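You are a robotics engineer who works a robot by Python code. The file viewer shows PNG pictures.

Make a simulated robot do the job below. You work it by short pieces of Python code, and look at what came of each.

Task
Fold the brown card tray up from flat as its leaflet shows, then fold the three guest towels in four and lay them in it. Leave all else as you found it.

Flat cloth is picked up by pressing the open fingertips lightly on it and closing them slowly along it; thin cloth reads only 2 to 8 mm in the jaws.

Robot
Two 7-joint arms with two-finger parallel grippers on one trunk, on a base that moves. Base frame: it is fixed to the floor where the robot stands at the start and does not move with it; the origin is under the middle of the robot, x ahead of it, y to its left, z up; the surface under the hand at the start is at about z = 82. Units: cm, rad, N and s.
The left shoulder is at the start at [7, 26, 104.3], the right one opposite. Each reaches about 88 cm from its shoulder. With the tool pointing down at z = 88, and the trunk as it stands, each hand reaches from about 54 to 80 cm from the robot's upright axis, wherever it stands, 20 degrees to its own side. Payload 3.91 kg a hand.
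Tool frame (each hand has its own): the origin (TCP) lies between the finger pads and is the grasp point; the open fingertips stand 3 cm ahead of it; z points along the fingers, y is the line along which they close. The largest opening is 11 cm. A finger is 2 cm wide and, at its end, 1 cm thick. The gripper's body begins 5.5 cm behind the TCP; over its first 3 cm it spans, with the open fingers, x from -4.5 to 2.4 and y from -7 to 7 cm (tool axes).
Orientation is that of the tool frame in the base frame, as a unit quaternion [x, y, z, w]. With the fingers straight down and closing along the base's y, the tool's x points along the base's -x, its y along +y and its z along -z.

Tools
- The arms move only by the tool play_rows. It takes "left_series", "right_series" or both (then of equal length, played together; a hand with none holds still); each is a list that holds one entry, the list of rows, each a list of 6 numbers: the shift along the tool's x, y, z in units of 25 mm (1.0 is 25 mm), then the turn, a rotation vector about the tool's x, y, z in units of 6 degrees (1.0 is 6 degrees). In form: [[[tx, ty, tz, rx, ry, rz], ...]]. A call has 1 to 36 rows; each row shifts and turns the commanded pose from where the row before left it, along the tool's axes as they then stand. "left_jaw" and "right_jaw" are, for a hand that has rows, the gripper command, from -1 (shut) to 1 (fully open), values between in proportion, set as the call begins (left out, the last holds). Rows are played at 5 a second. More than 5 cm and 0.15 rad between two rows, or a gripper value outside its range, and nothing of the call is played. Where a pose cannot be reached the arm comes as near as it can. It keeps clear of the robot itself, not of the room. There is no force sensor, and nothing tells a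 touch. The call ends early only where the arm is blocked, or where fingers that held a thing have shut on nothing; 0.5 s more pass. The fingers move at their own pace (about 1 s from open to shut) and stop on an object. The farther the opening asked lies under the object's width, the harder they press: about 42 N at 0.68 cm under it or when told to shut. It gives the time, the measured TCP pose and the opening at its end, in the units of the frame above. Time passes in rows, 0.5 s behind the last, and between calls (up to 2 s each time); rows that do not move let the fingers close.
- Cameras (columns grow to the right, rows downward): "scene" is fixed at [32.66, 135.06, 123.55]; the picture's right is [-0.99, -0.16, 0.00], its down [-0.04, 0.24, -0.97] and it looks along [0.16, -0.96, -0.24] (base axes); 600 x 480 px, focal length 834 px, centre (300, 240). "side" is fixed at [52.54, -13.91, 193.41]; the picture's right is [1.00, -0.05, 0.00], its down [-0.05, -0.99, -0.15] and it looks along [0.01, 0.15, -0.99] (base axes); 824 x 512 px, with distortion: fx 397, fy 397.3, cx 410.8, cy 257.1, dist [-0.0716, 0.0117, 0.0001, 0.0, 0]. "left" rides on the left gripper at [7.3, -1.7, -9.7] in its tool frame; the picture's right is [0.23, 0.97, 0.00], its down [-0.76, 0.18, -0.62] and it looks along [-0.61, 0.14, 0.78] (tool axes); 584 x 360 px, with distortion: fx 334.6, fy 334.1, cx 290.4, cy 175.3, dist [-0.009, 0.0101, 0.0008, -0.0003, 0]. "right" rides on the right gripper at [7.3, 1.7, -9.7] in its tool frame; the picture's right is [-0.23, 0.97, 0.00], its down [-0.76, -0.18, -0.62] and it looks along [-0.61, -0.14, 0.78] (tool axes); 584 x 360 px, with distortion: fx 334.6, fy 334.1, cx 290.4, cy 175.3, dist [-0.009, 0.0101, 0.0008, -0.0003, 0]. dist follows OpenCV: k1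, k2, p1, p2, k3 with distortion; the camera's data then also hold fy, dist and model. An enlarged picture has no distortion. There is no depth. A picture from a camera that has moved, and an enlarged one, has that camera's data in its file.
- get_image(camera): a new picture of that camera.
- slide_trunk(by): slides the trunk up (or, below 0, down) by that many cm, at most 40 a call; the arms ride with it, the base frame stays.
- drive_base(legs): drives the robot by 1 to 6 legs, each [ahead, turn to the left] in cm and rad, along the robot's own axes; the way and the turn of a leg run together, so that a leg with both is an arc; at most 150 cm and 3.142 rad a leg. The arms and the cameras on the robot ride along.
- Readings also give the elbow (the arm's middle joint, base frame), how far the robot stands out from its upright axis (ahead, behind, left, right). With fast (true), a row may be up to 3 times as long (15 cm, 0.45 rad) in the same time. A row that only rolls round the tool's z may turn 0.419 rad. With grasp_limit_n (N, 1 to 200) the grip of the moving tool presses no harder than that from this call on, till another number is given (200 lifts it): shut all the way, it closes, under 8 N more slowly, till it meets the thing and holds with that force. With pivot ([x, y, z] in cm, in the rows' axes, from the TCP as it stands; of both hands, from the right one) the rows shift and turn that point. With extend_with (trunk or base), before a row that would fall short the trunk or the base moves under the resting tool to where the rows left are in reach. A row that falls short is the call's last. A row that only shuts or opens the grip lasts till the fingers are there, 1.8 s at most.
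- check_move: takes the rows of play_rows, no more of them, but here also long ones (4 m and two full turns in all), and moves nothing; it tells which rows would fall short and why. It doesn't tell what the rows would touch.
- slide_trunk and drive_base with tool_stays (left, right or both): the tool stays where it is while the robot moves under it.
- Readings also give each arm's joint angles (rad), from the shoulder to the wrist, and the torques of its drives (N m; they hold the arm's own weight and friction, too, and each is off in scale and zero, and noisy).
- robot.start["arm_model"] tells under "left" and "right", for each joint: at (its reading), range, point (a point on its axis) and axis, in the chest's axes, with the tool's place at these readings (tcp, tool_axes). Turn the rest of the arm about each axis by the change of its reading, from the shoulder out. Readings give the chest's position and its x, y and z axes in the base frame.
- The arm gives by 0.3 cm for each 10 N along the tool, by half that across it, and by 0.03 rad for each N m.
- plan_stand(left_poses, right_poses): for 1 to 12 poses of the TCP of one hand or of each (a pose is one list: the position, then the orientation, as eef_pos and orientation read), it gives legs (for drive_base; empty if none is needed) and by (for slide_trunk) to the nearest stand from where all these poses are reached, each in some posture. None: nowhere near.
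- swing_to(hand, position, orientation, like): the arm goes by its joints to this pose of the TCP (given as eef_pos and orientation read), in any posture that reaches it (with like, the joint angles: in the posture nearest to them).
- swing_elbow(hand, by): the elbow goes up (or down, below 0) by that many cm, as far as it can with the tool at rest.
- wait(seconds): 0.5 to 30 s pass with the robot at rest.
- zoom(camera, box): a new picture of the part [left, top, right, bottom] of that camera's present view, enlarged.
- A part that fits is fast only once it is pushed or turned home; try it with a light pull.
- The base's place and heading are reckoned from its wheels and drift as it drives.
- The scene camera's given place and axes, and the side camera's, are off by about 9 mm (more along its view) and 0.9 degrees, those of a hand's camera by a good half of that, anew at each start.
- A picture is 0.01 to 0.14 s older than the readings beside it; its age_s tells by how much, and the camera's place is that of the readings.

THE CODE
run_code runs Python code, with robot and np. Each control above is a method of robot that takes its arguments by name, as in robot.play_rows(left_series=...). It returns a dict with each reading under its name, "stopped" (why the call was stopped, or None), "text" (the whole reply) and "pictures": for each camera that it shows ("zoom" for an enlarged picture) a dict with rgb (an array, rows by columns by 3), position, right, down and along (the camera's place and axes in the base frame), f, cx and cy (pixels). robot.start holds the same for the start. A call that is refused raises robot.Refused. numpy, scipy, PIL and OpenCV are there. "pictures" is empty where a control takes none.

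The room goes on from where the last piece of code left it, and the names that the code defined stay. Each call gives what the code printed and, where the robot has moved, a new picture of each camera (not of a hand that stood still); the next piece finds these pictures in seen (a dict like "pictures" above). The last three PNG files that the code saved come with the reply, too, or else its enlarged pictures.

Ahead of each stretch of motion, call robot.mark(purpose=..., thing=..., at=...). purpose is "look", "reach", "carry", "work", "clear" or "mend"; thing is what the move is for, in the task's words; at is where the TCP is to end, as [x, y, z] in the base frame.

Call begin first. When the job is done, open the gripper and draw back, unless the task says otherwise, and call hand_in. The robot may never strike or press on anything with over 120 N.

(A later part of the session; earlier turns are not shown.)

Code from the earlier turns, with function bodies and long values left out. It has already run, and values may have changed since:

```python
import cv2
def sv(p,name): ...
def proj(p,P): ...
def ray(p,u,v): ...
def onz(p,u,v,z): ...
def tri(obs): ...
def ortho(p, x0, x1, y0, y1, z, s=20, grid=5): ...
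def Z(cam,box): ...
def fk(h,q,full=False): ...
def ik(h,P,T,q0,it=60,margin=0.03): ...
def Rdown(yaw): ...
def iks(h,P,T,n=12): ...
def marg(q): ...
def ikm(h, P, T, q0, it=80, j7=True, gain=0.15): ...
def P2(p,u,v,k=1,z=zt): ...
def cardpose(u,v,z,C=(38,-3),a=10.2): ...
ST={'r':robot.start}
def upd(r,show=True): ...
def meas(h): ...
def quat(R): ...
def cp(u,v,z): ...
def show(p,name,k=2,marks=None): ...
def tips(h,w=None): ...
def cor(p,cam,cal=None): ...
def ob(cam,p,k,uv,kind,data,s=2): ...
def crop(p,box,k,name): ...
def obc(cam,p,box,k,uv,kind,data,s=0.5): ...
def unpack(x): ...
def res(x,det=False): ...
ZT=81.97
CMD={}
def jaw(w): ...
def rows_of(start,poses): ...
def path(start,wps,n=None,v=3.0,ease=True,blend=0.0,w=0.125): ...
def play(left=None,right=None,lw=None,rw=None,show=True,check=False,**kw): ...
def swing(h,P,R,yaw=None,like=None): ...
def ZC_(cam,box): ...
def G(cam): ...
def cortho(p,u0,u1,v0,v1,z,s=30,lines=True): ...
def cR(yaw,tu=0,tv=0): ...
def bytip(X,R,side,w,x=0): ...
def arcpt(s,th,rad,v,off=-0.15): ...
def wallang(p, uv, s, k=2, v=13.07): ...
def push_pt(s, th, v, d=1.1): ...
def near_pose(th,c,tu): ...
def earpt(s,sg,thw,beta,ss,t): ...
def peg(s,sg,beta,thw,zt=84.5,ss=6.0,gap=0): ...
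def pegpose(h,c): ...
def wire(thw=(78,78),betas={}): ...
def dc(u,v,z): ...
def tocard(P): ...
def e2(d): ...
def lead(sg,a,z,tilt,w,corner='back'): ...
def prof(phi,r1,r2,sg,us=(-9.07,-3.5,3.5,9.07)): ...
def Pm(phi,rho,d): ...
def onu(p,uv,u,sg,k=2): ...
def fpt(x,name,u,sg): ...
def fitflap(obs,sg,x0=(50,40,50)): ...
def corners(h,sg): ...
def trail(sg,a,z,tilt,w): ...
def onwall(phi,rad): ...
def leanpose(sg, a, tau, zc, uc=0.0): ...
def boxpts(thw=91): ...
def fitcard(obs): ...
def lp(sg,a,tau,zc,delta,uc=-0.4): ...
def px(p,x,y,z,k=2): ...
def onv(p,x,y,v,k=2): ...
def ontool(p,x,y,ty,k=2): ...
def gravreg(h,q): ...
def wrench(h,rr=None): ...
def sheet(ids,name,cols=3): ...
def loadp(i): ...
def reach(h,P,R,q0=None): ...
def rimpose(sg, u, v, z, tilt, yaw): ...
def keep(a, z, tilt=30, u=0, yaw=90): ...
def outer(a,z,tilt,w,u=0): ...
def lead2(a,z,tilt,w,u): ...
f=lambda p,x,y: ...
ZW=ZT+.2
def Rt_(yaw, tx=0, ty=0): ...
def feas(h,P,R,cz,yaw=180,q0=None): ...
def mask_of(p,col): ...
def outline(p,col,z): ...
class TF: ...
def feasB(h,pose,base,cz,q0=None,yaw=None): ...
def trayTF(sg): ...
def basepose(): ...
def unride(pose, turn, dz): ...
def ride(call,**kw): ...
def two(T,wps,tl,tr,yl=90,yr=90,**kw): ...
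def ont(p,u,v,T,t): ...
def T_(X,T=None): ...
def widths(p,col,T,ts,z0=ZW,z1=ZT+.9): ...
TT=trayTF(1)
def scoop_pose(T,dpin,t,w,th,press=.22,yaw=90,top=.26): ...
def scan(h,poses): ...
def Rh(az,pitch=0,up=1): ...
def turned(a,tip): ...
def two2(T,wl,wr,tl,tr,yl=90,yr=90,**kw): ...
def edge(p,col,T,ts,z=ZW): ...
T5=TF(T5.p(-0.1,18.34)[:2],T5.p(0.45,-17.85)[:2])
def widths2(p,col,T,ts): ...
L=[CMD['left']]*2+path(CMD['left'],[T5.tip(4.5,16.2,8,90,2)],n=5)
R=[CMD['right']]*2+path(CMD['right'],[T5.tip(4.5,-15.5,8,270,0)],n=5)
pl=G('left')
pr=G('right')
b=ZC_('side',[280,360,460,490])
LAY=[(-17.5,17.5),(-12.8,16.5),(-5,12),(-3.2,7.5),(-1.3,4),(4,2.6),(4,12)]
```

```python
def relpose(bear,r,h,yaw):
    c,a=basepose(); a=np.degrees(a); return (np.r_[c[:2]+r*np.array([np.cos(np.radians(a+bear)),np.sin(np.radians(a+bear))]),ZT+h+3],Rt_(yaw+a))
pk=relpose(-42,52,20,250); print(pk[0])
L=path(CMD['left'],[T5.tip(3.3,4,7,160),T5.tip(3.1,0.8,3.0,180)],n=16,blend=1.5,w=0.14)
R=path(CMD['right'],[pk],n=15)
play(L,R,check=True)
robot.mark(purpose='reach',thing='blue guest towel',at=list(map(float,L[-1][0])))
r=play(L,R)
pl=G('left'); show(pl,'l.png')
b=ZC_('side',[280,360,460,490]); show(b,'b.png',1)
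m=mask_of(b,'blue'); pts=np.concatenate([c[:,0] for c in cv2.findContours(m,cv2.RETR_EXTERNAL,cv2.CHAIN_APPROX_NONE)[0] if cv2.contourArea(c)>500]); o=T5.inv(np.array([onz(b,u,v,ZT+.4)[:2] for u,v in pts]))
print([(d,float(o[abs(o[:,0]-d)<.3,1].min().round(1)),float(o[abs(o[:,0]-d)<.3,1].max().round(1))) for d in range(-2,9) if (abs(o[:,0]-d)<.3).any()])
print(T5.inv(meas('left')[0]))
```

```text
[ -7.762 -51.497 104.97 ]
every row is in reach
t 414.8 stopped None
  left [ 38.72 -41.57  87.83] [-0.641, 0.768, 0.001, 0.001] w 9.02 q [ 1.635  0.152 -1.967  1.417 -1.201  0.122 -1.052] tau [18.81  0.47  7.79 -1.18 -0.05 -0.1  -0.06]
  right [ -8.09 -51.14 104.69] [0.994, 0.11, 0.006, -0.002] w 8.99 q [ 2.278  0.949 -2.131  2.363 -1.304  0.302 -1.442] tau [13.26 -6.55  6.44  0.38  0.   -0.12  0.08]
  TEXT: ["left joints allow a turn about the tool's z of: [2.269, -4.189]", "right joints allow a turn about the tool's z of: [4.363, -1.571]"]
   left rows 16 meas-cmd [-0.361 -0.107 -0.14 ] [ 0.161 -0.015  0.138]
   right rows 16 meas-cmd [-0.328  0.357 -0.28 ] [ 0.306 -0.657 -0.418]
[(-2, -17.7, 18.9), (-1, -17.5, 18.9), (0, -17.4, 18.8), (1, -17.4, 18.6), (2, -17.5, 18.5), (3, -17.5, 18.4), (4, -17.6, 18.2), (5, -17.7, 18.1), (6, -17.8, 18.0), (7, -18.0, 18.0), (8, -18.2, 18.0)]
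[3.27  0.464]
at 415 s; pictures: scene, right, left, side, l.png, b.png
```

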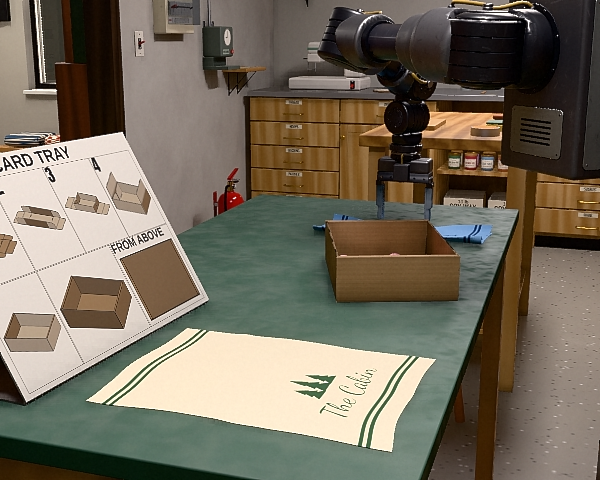

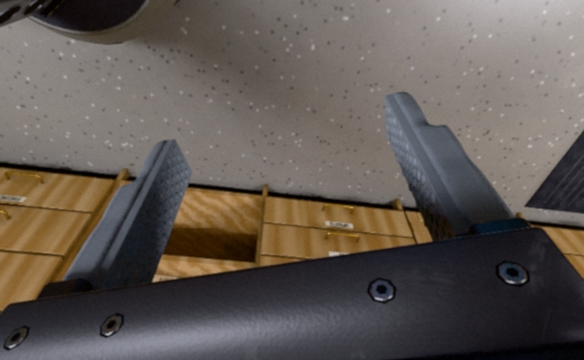

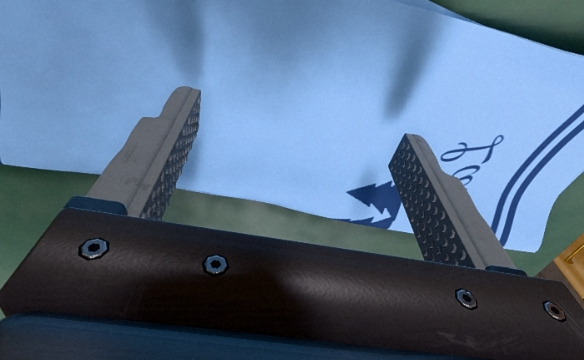

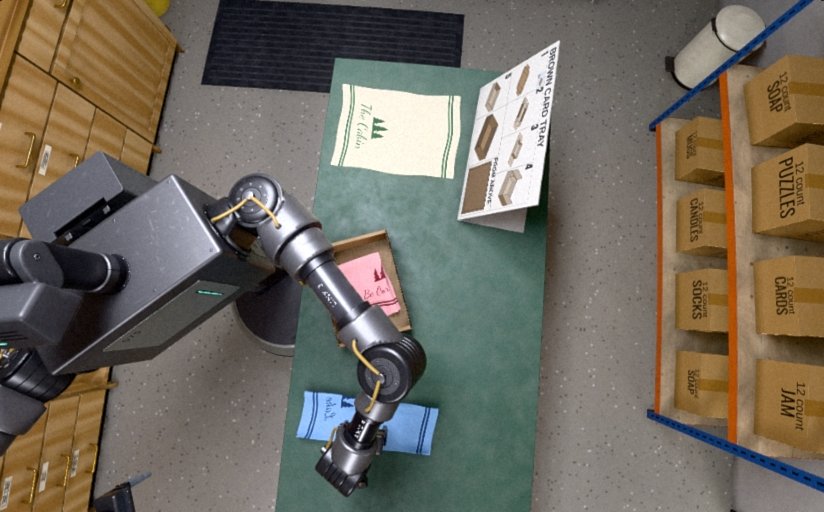

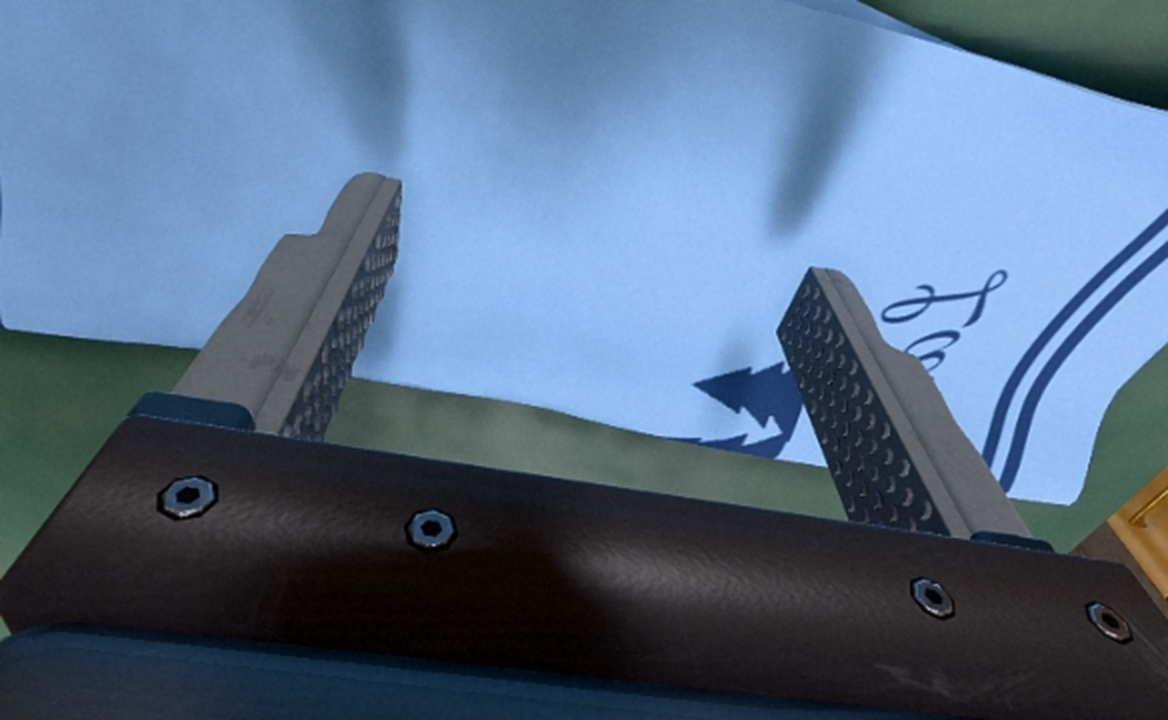

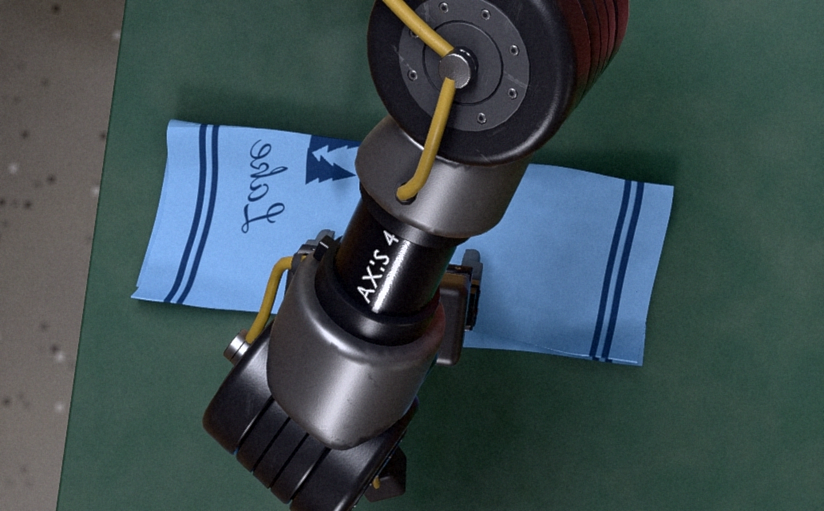

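```python
L=path(CMD['left'],[T5.tip(3.0,1.0,0.65,179),T5.tip(3.0,1.0,0.2,179)],n=6)
robot.mark(purpose='reach',thing='blue guest towel',at=list(map(float,L[-1][0])))
r=play(L)
r=play([CMD['left']]*2,lw=6,show=False)
r=play([CMD['left']]*2,lw=3,show=False)
r=play([CMD['left']]*2,lw=0)
pl=G('left'); show(pl,'l.png')
b=ZC_('side',[280,360,460,490]); show(b,'b.png',1)
```

```text
t 416.3 stopped None
  left [ 38.99 -41.45  85.22] [-0.633, 0.774, 0.002, 0.002] w 9.02 q [ 1.59   0.145 -1.993  1.379 -1.166  0.099 -1.098] tau [17.08  0.65  6.63 -0.16  0.17 -0.08 -0.11]
  right [ -8.11 -51.09 104.72] [0.994, 0.11, 0.006, -0.002] w 8.99 q [ 2.276  0.949 -2.131  2.363 -1.304  0.302 -1.442] tau [13.21 -5.83  6.41  0.54  0.09 -0.18  0.06]
  TEXT: ["left joints allow a turn about the tool's z of: [2.094, -4.189]"]
   left rows 6 meas-cmd [-0.306 -0.049  0.05 ] [ 0.323 -0.032 -0.006]
   left rows 2 meas-cmd [-0.396 -0.119  0.04 ] [ 0.161 -0.016  0.155]
   left rows 2 meas-cmd [-0.336 -0.129  0.04 ] [0.177 0.145 0.316]
t 424.3 stopped None
  left [ 38.93 -41.53  85.22] [-0.635, 0.773, 0.001, 0.001] w 1.18 q [ 1.588  0.147 -1.988  1.377 -1.168  0.096 -1.094] tau [16.99  0.    6.62 -0.29  0.23 -0.01 -0.06]
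  right [ -8.12 -51.09 104.71] [0.994, 0.11, 0.006, -0.002] w 8.99 q [ 2.278  0.949 -2.131  2.363 -1.304  0.302 -1.442] tau [13.77 -5.9   6.53  0.5   0.05 -0.09  0.04]
  TEXT: ["left joints allow a turn about the tool's z of: [2.094, -4.189]"]
   left rows 2 meas-cmd [-0.366 -0.129  0.05 ] [ 0.161 -0.016  0.244]
at 424 s; pictures: scene, left, side, l.png, b.png
```

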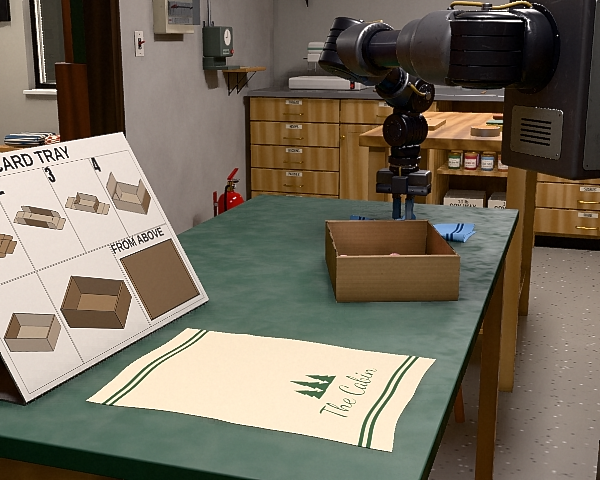

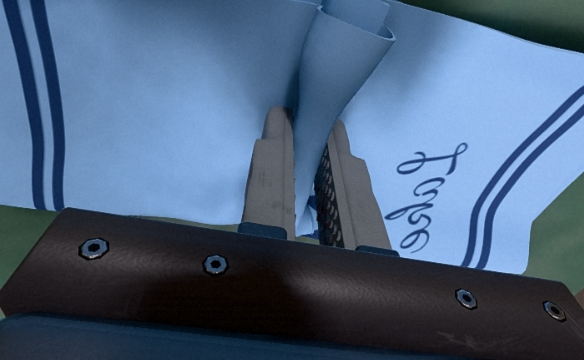

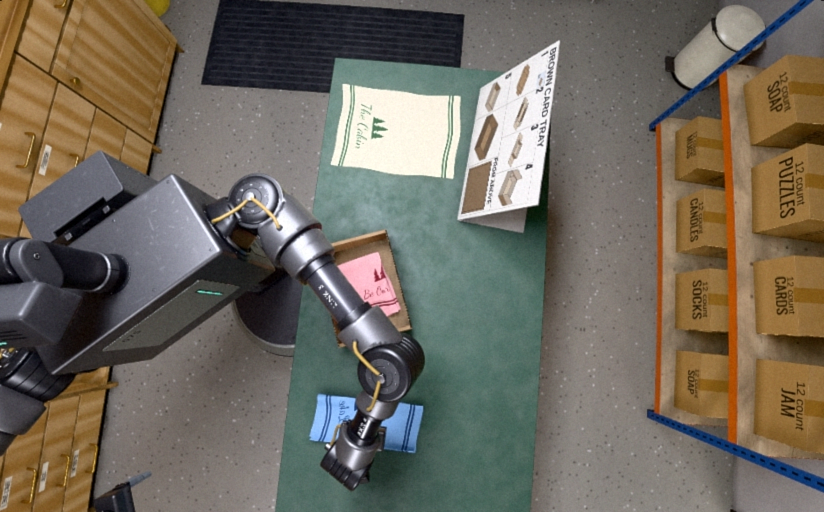

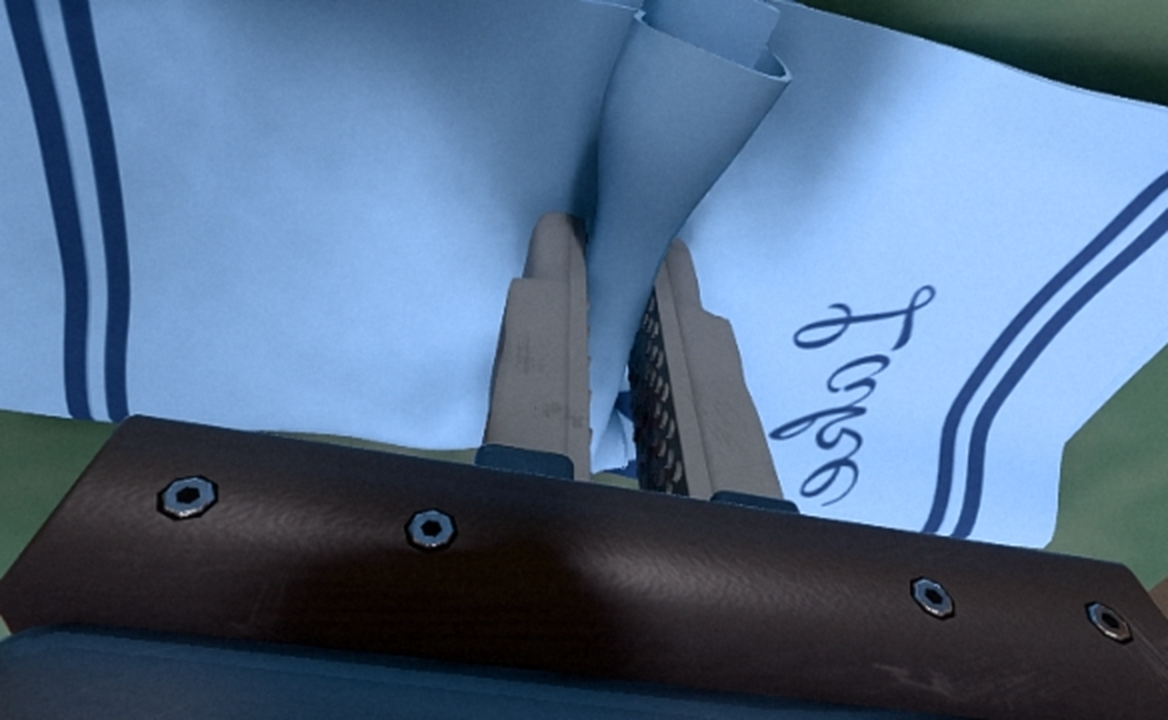

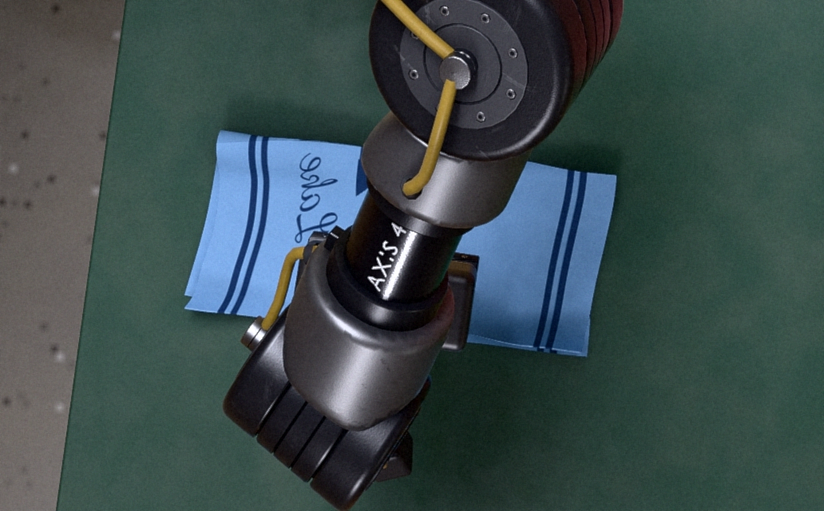

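```python
L=[T5.tip(3.0,1.0,h,179) for h in (0.4,0.55,0.65,0.7)]
robot.mark(purpose='work',thing='blue guest towel',at=list(map(float,T5.tip(3.0,1.0,17.5,179)[0])))
r=play(L,lw=0)
pl=G('left'); show(pl,'l.png')
```

```text
t 425.2 stopped None
  left [ 38.93 -41.51  85.49] [-0.635, 0.773, 0.001, 0.0] w 1.12 q [ 1.593  0.148 -1.984  1.386 -1.171  0.098 -1.091] tau [18.75  0.77  7.57 -0.34 -0.02 -0.07 -0.05]
  right [ -8.09 -51.13 104.7 ] [0.994, 0.109, 0.006, -0.002] w 8.99 q [ 2.278  0.949 -2.131  2.363 -1.304  0.302 -1.442] tau [13.95 -6.07  6.37  0.45  0.04 -0.14  0.06]
  TEXT: ["left joints allow a turn about the tool's z of: [2.094, -4.189]"]
   left rows 4 meas-cmd [-0.366 -0.109 -0.18 ] [0.089 0.073 0.244]
at 425 s; pictures: scene, side, l.png
```

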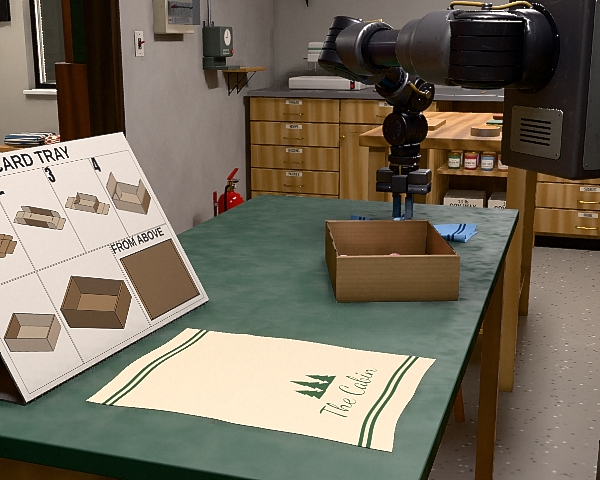

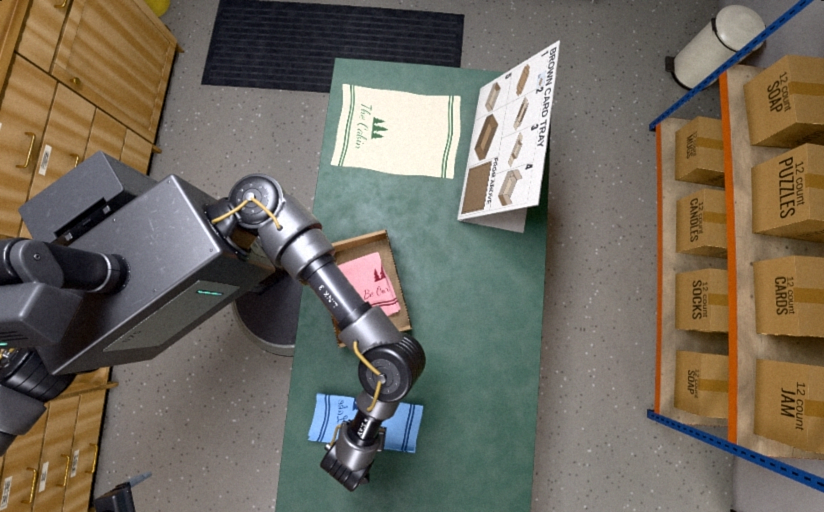

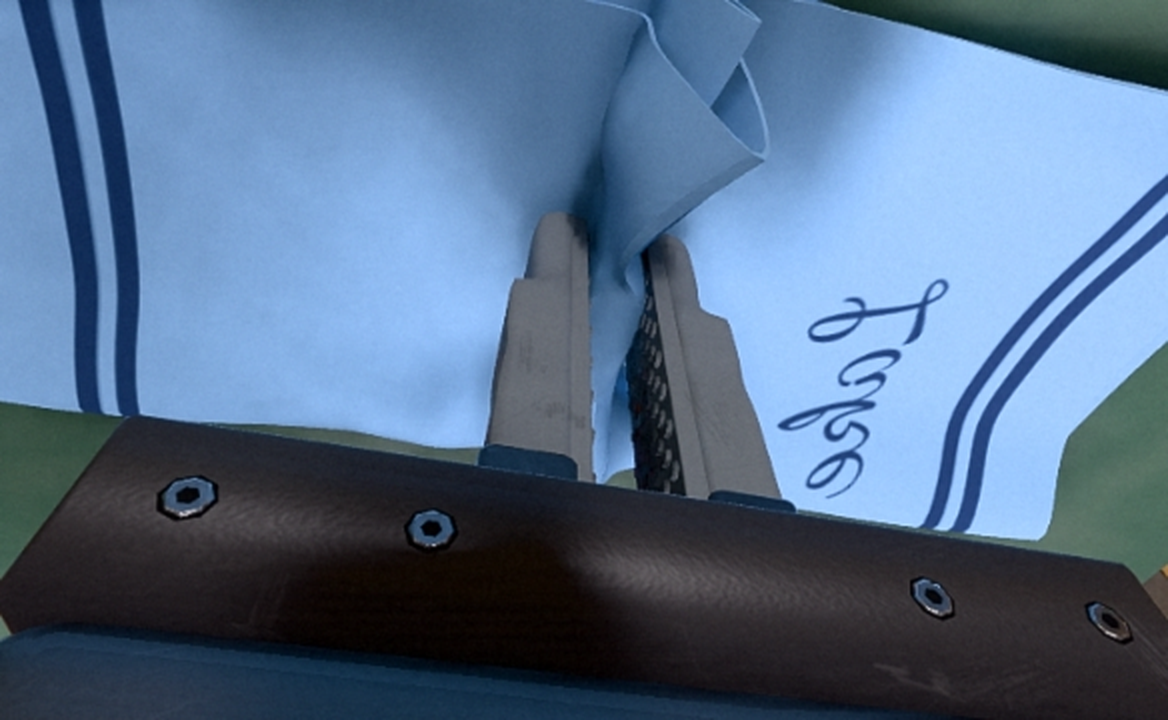

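```python
z=ZC_('left',[250,0,410,260]); show(z,'z.png',2)
s=ZC_('scene',[360,185,480,250]); show(s,'s.png',2)
print(ST['r']['text'] if 'text' in ST['r'] else '')
```

```text
time: 425.2
left_eef_pos: [38.93, -41.51, 85.49]
left_orientation: [-0.635, 0.773, 0.001, 0.0]
left_width: 1.12
left_joint angles: [1.593, 0.148, -1.984, 1.386, -1.171, 0.098, -1.091]
left_joint torques: [18.75, 0.77, 7.57, -0.34, -0.02, -0.07, -0.05]
left_elbow: [48.6, -21.9, 120.9]
right_eef_pos: [-8.09, -51.13, 104.7]
right_orientation: [0.994, 0.109, 0.006, -0.002]
right_width: 8.99
right_joint angles: [2.278, 0.949, -2.131, 2.363, -1.304, 0.302, -1.442]
right_joint torques: [13.95, -6.07, 6.37, 0.45, 0.04, -0.14, 0.06]
right_elbow: [-31.9, -52.3, 135.8]
left joints allow a turn about the tool's z of: [2.094, -4.189]
trunk travel left (down, up): [-72.2, 21.8]
robot x, y, heading: [0.33, -0.14, -0.994]
stands out: [65.0, 28.0, 36.0, 63.0]
chest position: [0.0, -0.02, 121.31]
chest axes: [[0.5448, -0.8385, -0.0001], [0.8385, 0.5448, 0.0002], [-0.0001, -0.0002, 1.0]]
at 425 s; pictures: z.png, s.png
```

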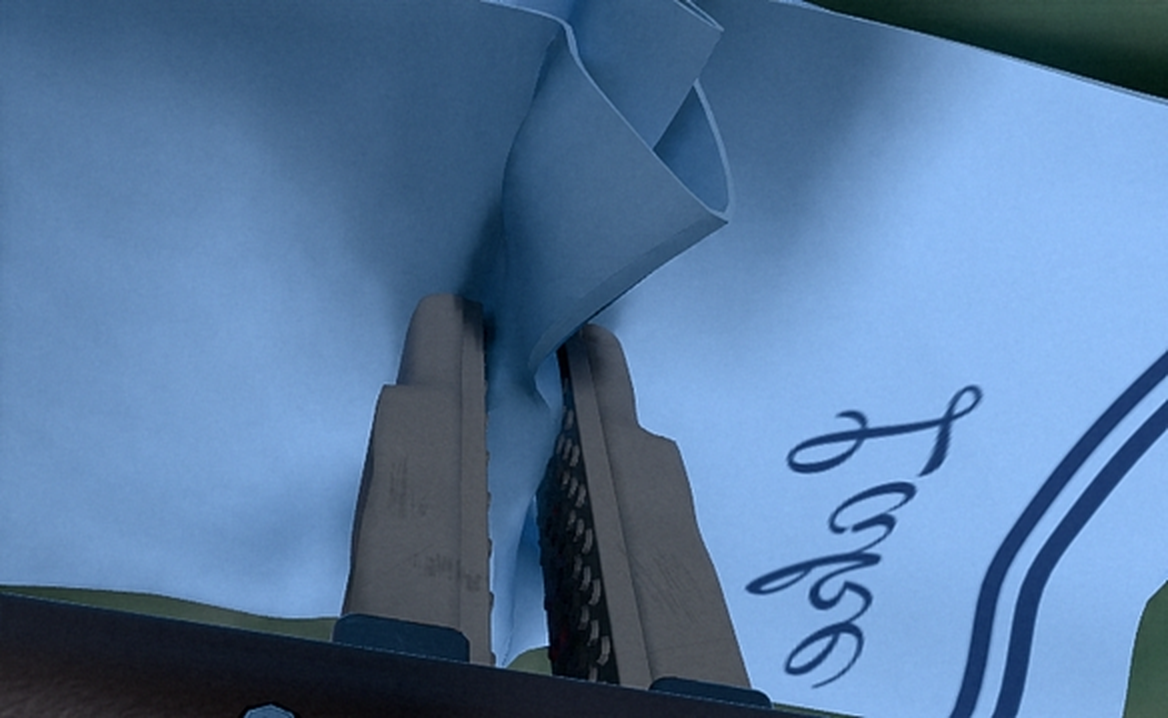

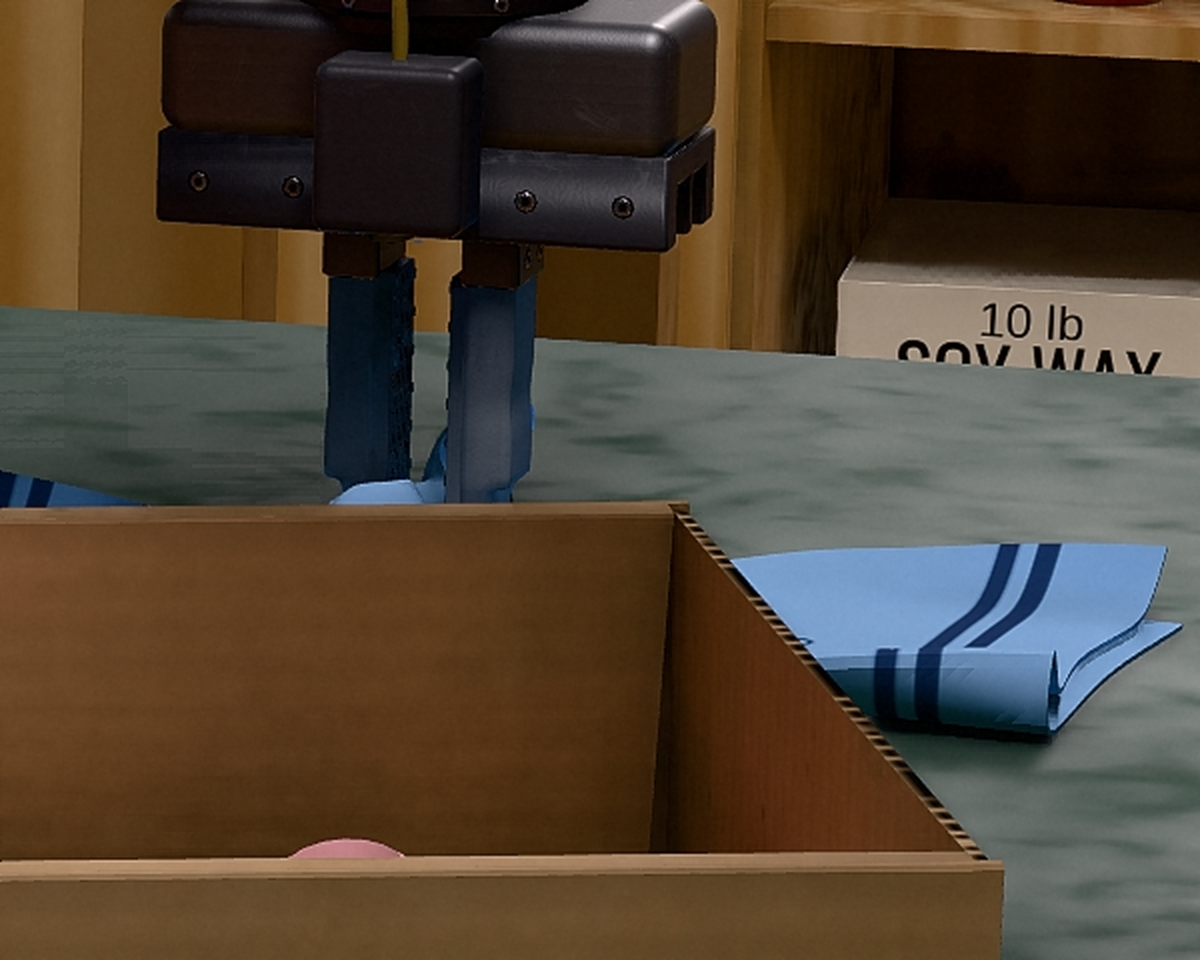

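```python
robot.mark(purpose='mend',thing='blue guest towel',at=list(map(float,T5.tip(3.0,1.0,0.25,179)[0])))
r=play([T5.tip(3.0,1.0,h,179) for h in (0.4,0.25)])
r=play([CMD['left']],lw=4)
z=ZC_('left',[200,0,460,260]); show(z,'z.png',2)
s=ZC_('scene',[360,185,480,250]); show(s,'s.png',2)
```

```text
t 426.0 stopped None
  left [ 38.94 -41.49  85.23] [-0.635, 0.773, 0.0, 0.0] w 1.12 q [ 1.588  0.148 -1.986  1.382 -1.168  0.094 -1.093] tau [17.41  0.58  7.    0.14 -0.14  0.07 -0.03]
  right [ -8.09 -51.12 104.7 ] [0.994, 0.11, 0.006, -0.002] w 8.99 q [ 2.278  0.949 -2.131  2.363 -1.304  0.302 -1.442] tau [13.35 -5.97  6.37  0.49  0.07 -0.12  0.05]
  TEXT: ["left joints allow a turn about the tool's z of: [2.094, -4.189]"]
   left rows 2 meas-cmd [-0.356 -0.089  0.01 ] [0.    0.    0.244]
t 426.8 stopped None
  left [ 38.93 -41.49  85.22] [-0.635, 0.773, 0.0, 0.0] w 4.0 q [ 1.588  0.148 -1.986  1.382 -1.168  0.093 -1.093] tau [17.39  0.17  6.72 -0.66 -0.02 -0.04 -0.05]
  right [ -8.1  -51.11 104.69] [0.994, 0.11, 0.006, -0.002] w 8.99 q [ 2.276  0.949 -2.131  2.363 -1.304  0.302 -1.442] tau [13.92 -6.05  6.38  0.47  0.05 -0.1   0.05]
  TEXT: ["left joints allow a turn about the tool's z of: [2.094, -4.189]"]
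   left rows 1 meas-cmd [-0.366 -0.089  0.   ] [0.    0.    0.244]
at 427 s; pictures: scene, left, side, z.png, s.png
```

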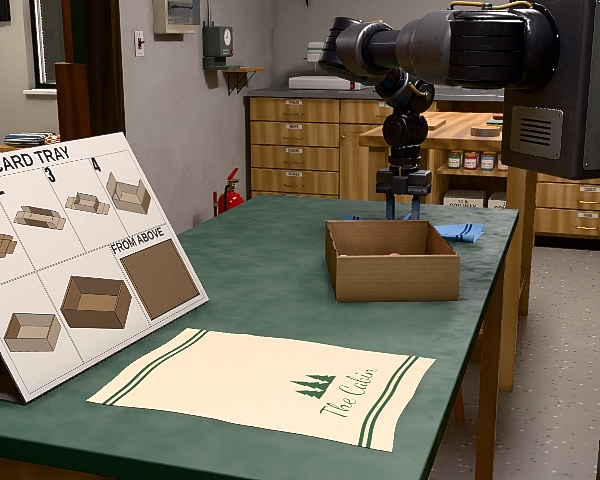

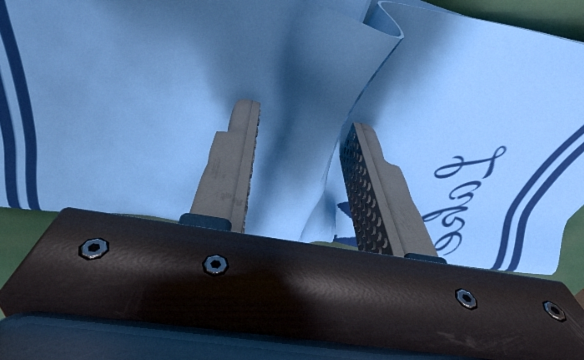

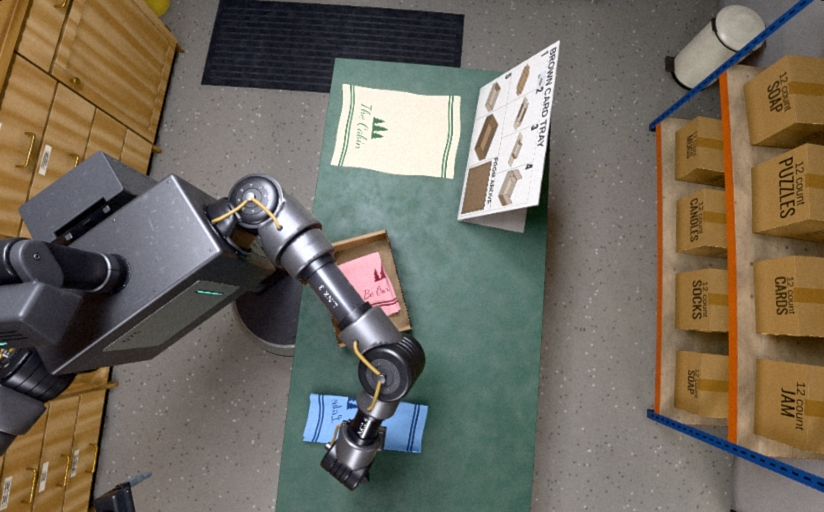

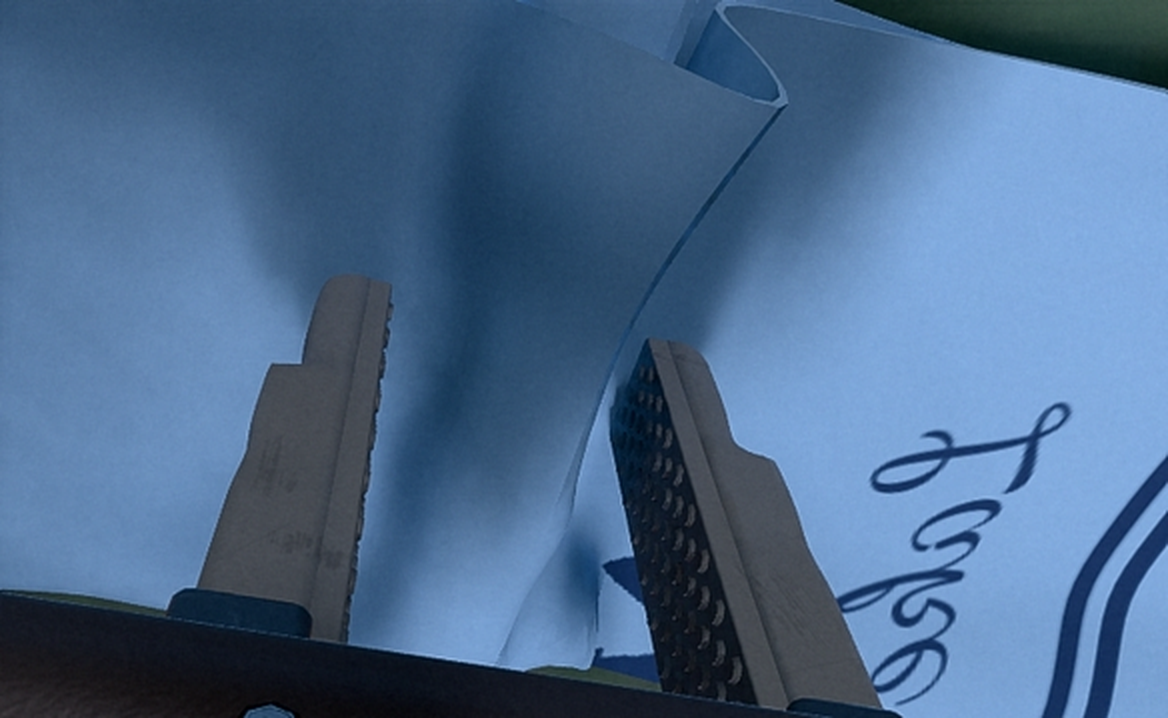

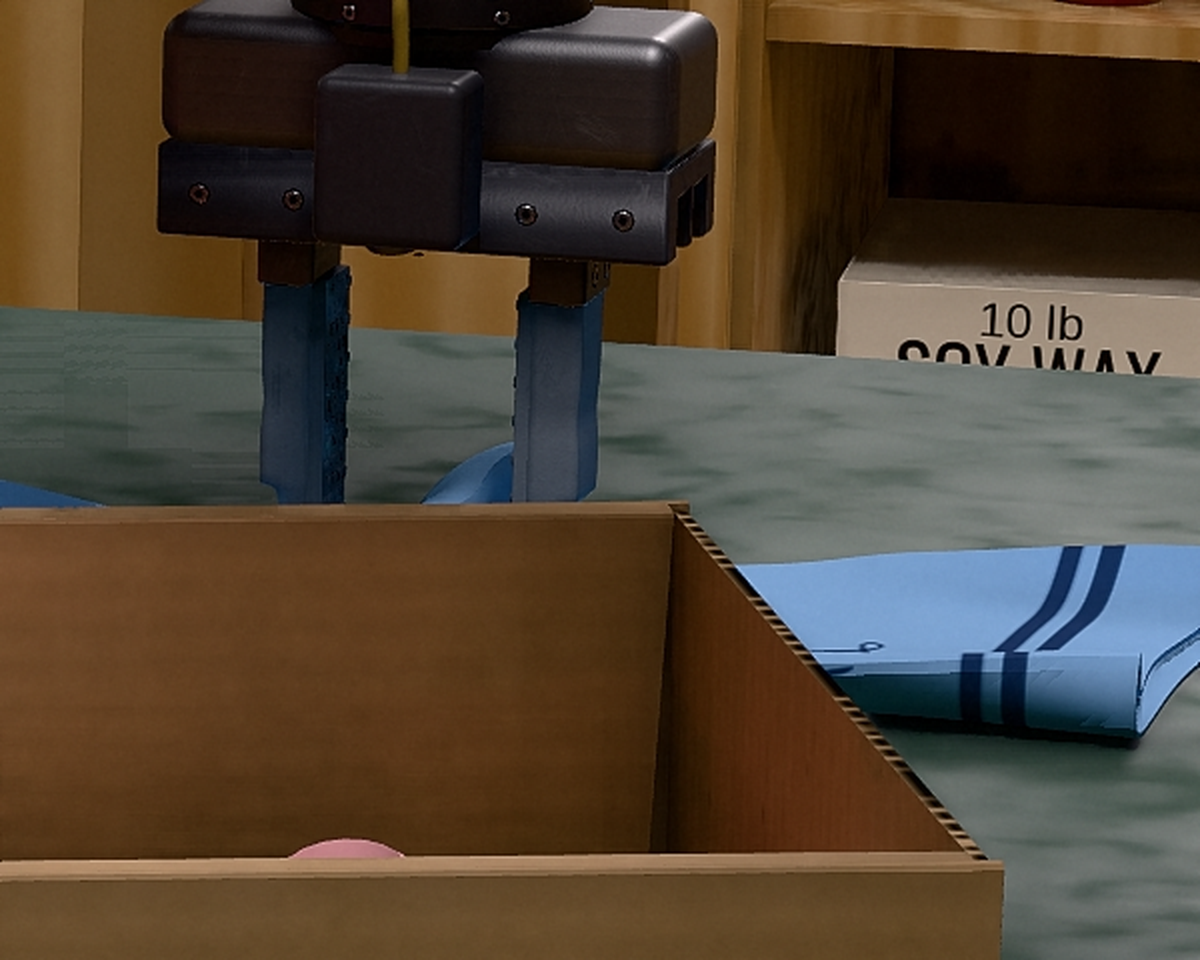

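```python
r=play([CMD['left']],lw=7.3)
z=ZC_('left',[170,0,470,260]); show(z,'z.png',2)
b=ZC_('side',[300,380,440,470]); show(b,'b.png',1)
```

```text
t 427.6 stopped None
  left [ 38.9  -41.52  85.22] [-0.635, 0.773, 0.002, 0.001] w 7.28 q [ 1.588  0.145 -1.988  1.377 -1.169  0.099 -1.096] tau [17.64  1.19  6.46 -0.63 -0.11 -0.12 -0.07]
  right [ -8.1 -51.1 104.7] [0.994, 0.11, 0.006, -0.002] w 8.99 q [ 2.278  0.949 -2.131  2.363 -1.304  0.302 -1.442] tau [13.88 -6.12  6.41  0.52  0.04 -0.11  0.06]
  TEXT: ["left joints allow a turn about the tool's z of: [2.094, -4.189]"]
   left rows 1 meas-cmd [-0.396 -0.119  0.   ] [0.25  0.056 0.244]
at 428 s; pictures: scene, left, side, z.png, b.png
```

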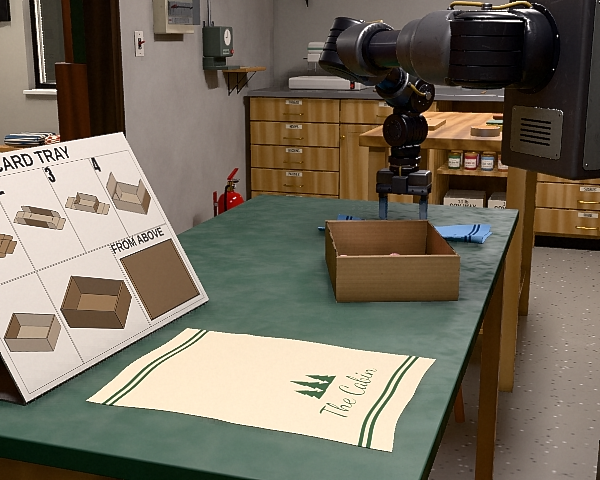

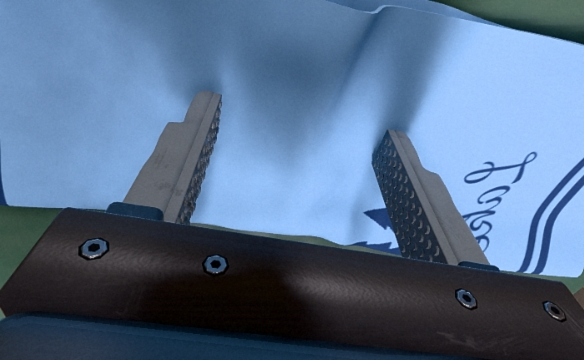

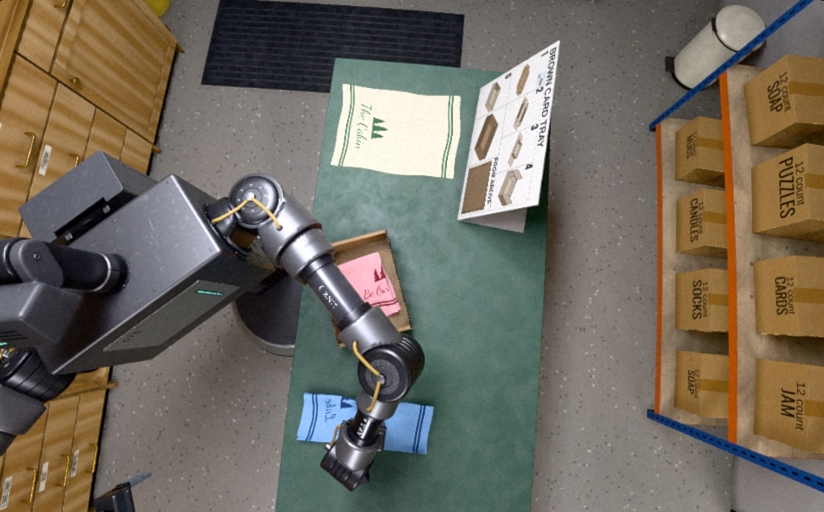

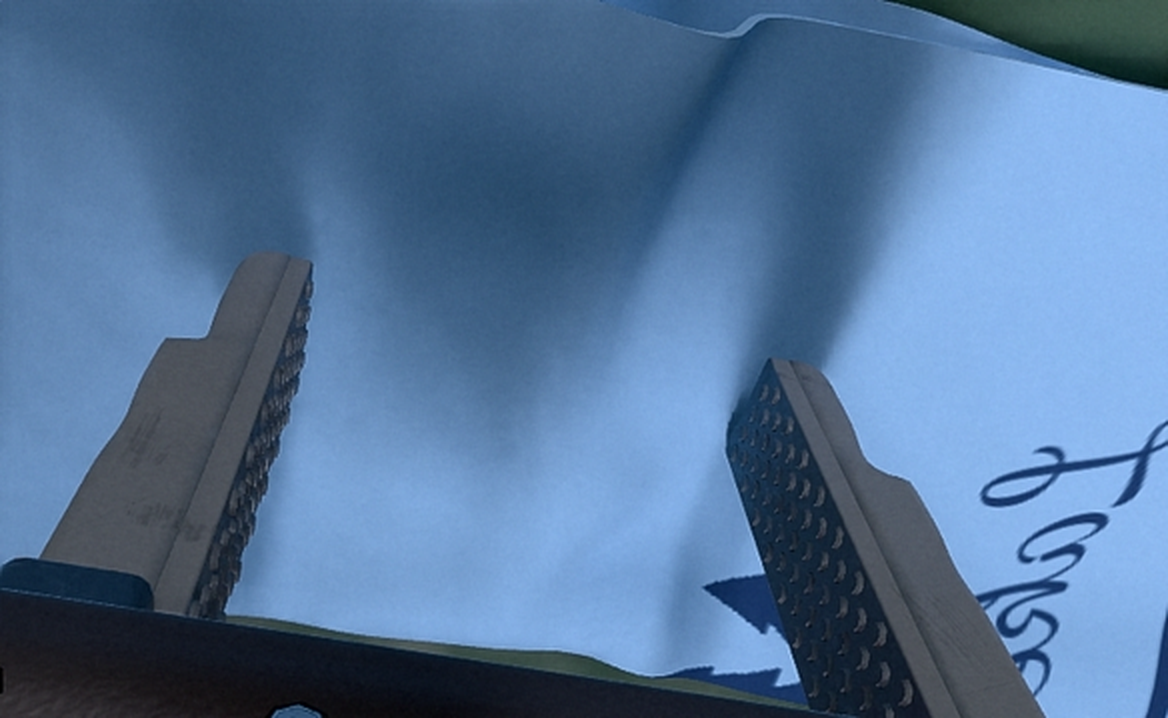

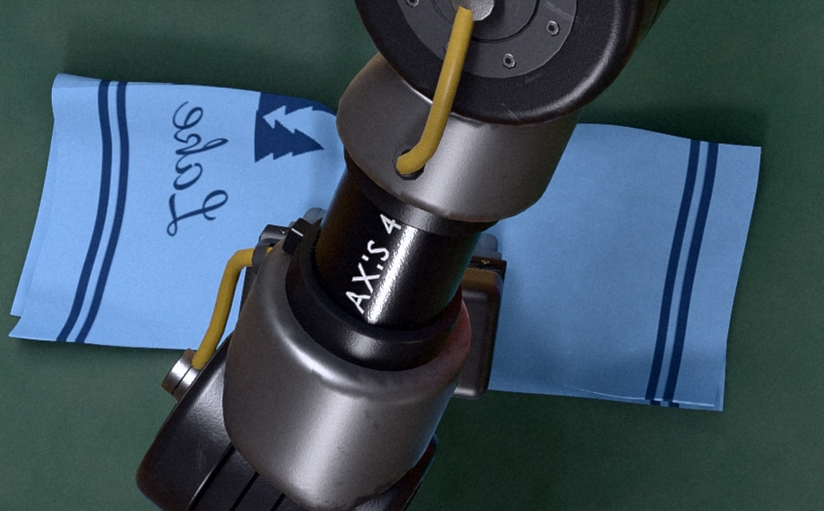

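```python
def ends(b,col,T,ds):
    m=mask_of(b,col); pts=np.concatenate([c[:,0] for c in cv2.findContours(m,cv2.RETR_EXTERNAL,cv2.CHAIN_APPROX_NONE)[0] if cv2.contourArea(c)>500]); o=T.inv(np.array([onz(b,u,v,ZT+.4)[:2] for u,v in pts]))
    print([(d,float(o[abs(o[:,0]-d)<.3,1].min().round(1)),float(o[abs(o[:,0]-d)<.3,1].max().round(1))) for d in ds if (abs(o[:,0]-d)<.3).any()])
ends(b,'blue',T5,range(-2,9))
pl=G('left')
for u,v,h in [(370,12,1.8),(340,80,1.6),(350,238,1.5)]: print(T5.inv(onz(pl,u,v,ZT+h)).round(2))
print(T5.inv(meas('left')[0]))
```

```text
[(-2, -17.8, 17.5), (-1, -17.8, 17.5), (0, -17.4, 17.4), (1, -17.4, 17.3), (2, -17.4, 17.2), (3, -17.5, 17.1), (4, -17.5, 17.0), (5, -17.6, 16.9), (6, -17.8, 16.9), (7, -17.9, 16.9), (8, -18.0, 17.0)]
[ 8.72 -0.23]
[ 6.27 -0.03]
[-2.14 -3.27]
[3.189 0.632]
at 428 s; pictures: none, as the robot has not moved
```

```python
L=[T5.tip(3.0,1.0,0.8,179),T5.tip(2.8,0.6,0.9,179),T5.tip(2.7,0.3,0.8,179),T5.tip(2.7,0.3,0.4,179),T5.tip(2.7,0.3,0.22,179)]
robot.mark(purpose='mend',thing='blue guest towel',at=list(map(float,L[-1][0])))
r=play(L,show=False)
r=play([CMD['left']],lw=5.8,show=False)
r=play([CMD['left']],lw=4.3)
z=ZC_('left',[170,0,470,260]); show(z,'z.png',2)
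b=ZC_('side',[300,380,440,470]); show(b,'b.png',1); ends(b,'blue',T5,range(-2,9,2))
s=ZC_('scene',[360,185,480,250]); show(s,'s.png',2)
```

```text
left rows 5 meas-cmd [-0.352 -0.141  0.03 ] [ 0.322 -0.032  0.244]
   left rows 1 meas-cmd [-0.352 -0.141  0.04 ] [ 0.161 -0.016  0.244]
t 431.7 stopped None
  left [ 38.29 -41.11  85.23] [-0.635, 0.773, 0.001, 0.001] w 4.19 q [ 1.587  0.148 -1.979  1.408 -1.173  0.08  -1.07 ] tau [17.76  0.37  7.22 -0.36  0.14 -0.08 -0.07]
  right [ -8.09 -51.11 104.7 ] [0.994, 0.11, 0.006, -0.002] w 8.99 q [ 2.278  0.949 -2.131  2.363 -1.304  0.302 -1.442] tau [13.81 -6.05  6.4   0.59  0.03 -0.11  0.05]
  TEXT: ["left joints allow a turn about the tool's z of: [2.094, -4.189]"]
   left rows 1 meas-cmd [-0.372 -0.131  0.04 ] [ 0.161 -0.016  0.244]
[(-2, -16.3, 16.1), (0, -16.1, 16.0), (2, -16.2, 15.8), (4, -16.3, 15.6), (6, -16.6, 15.5), (8, -16.9, 15.6)]
at 432 s; pictures: scene, left, side, z.png, b.png, s.png
```

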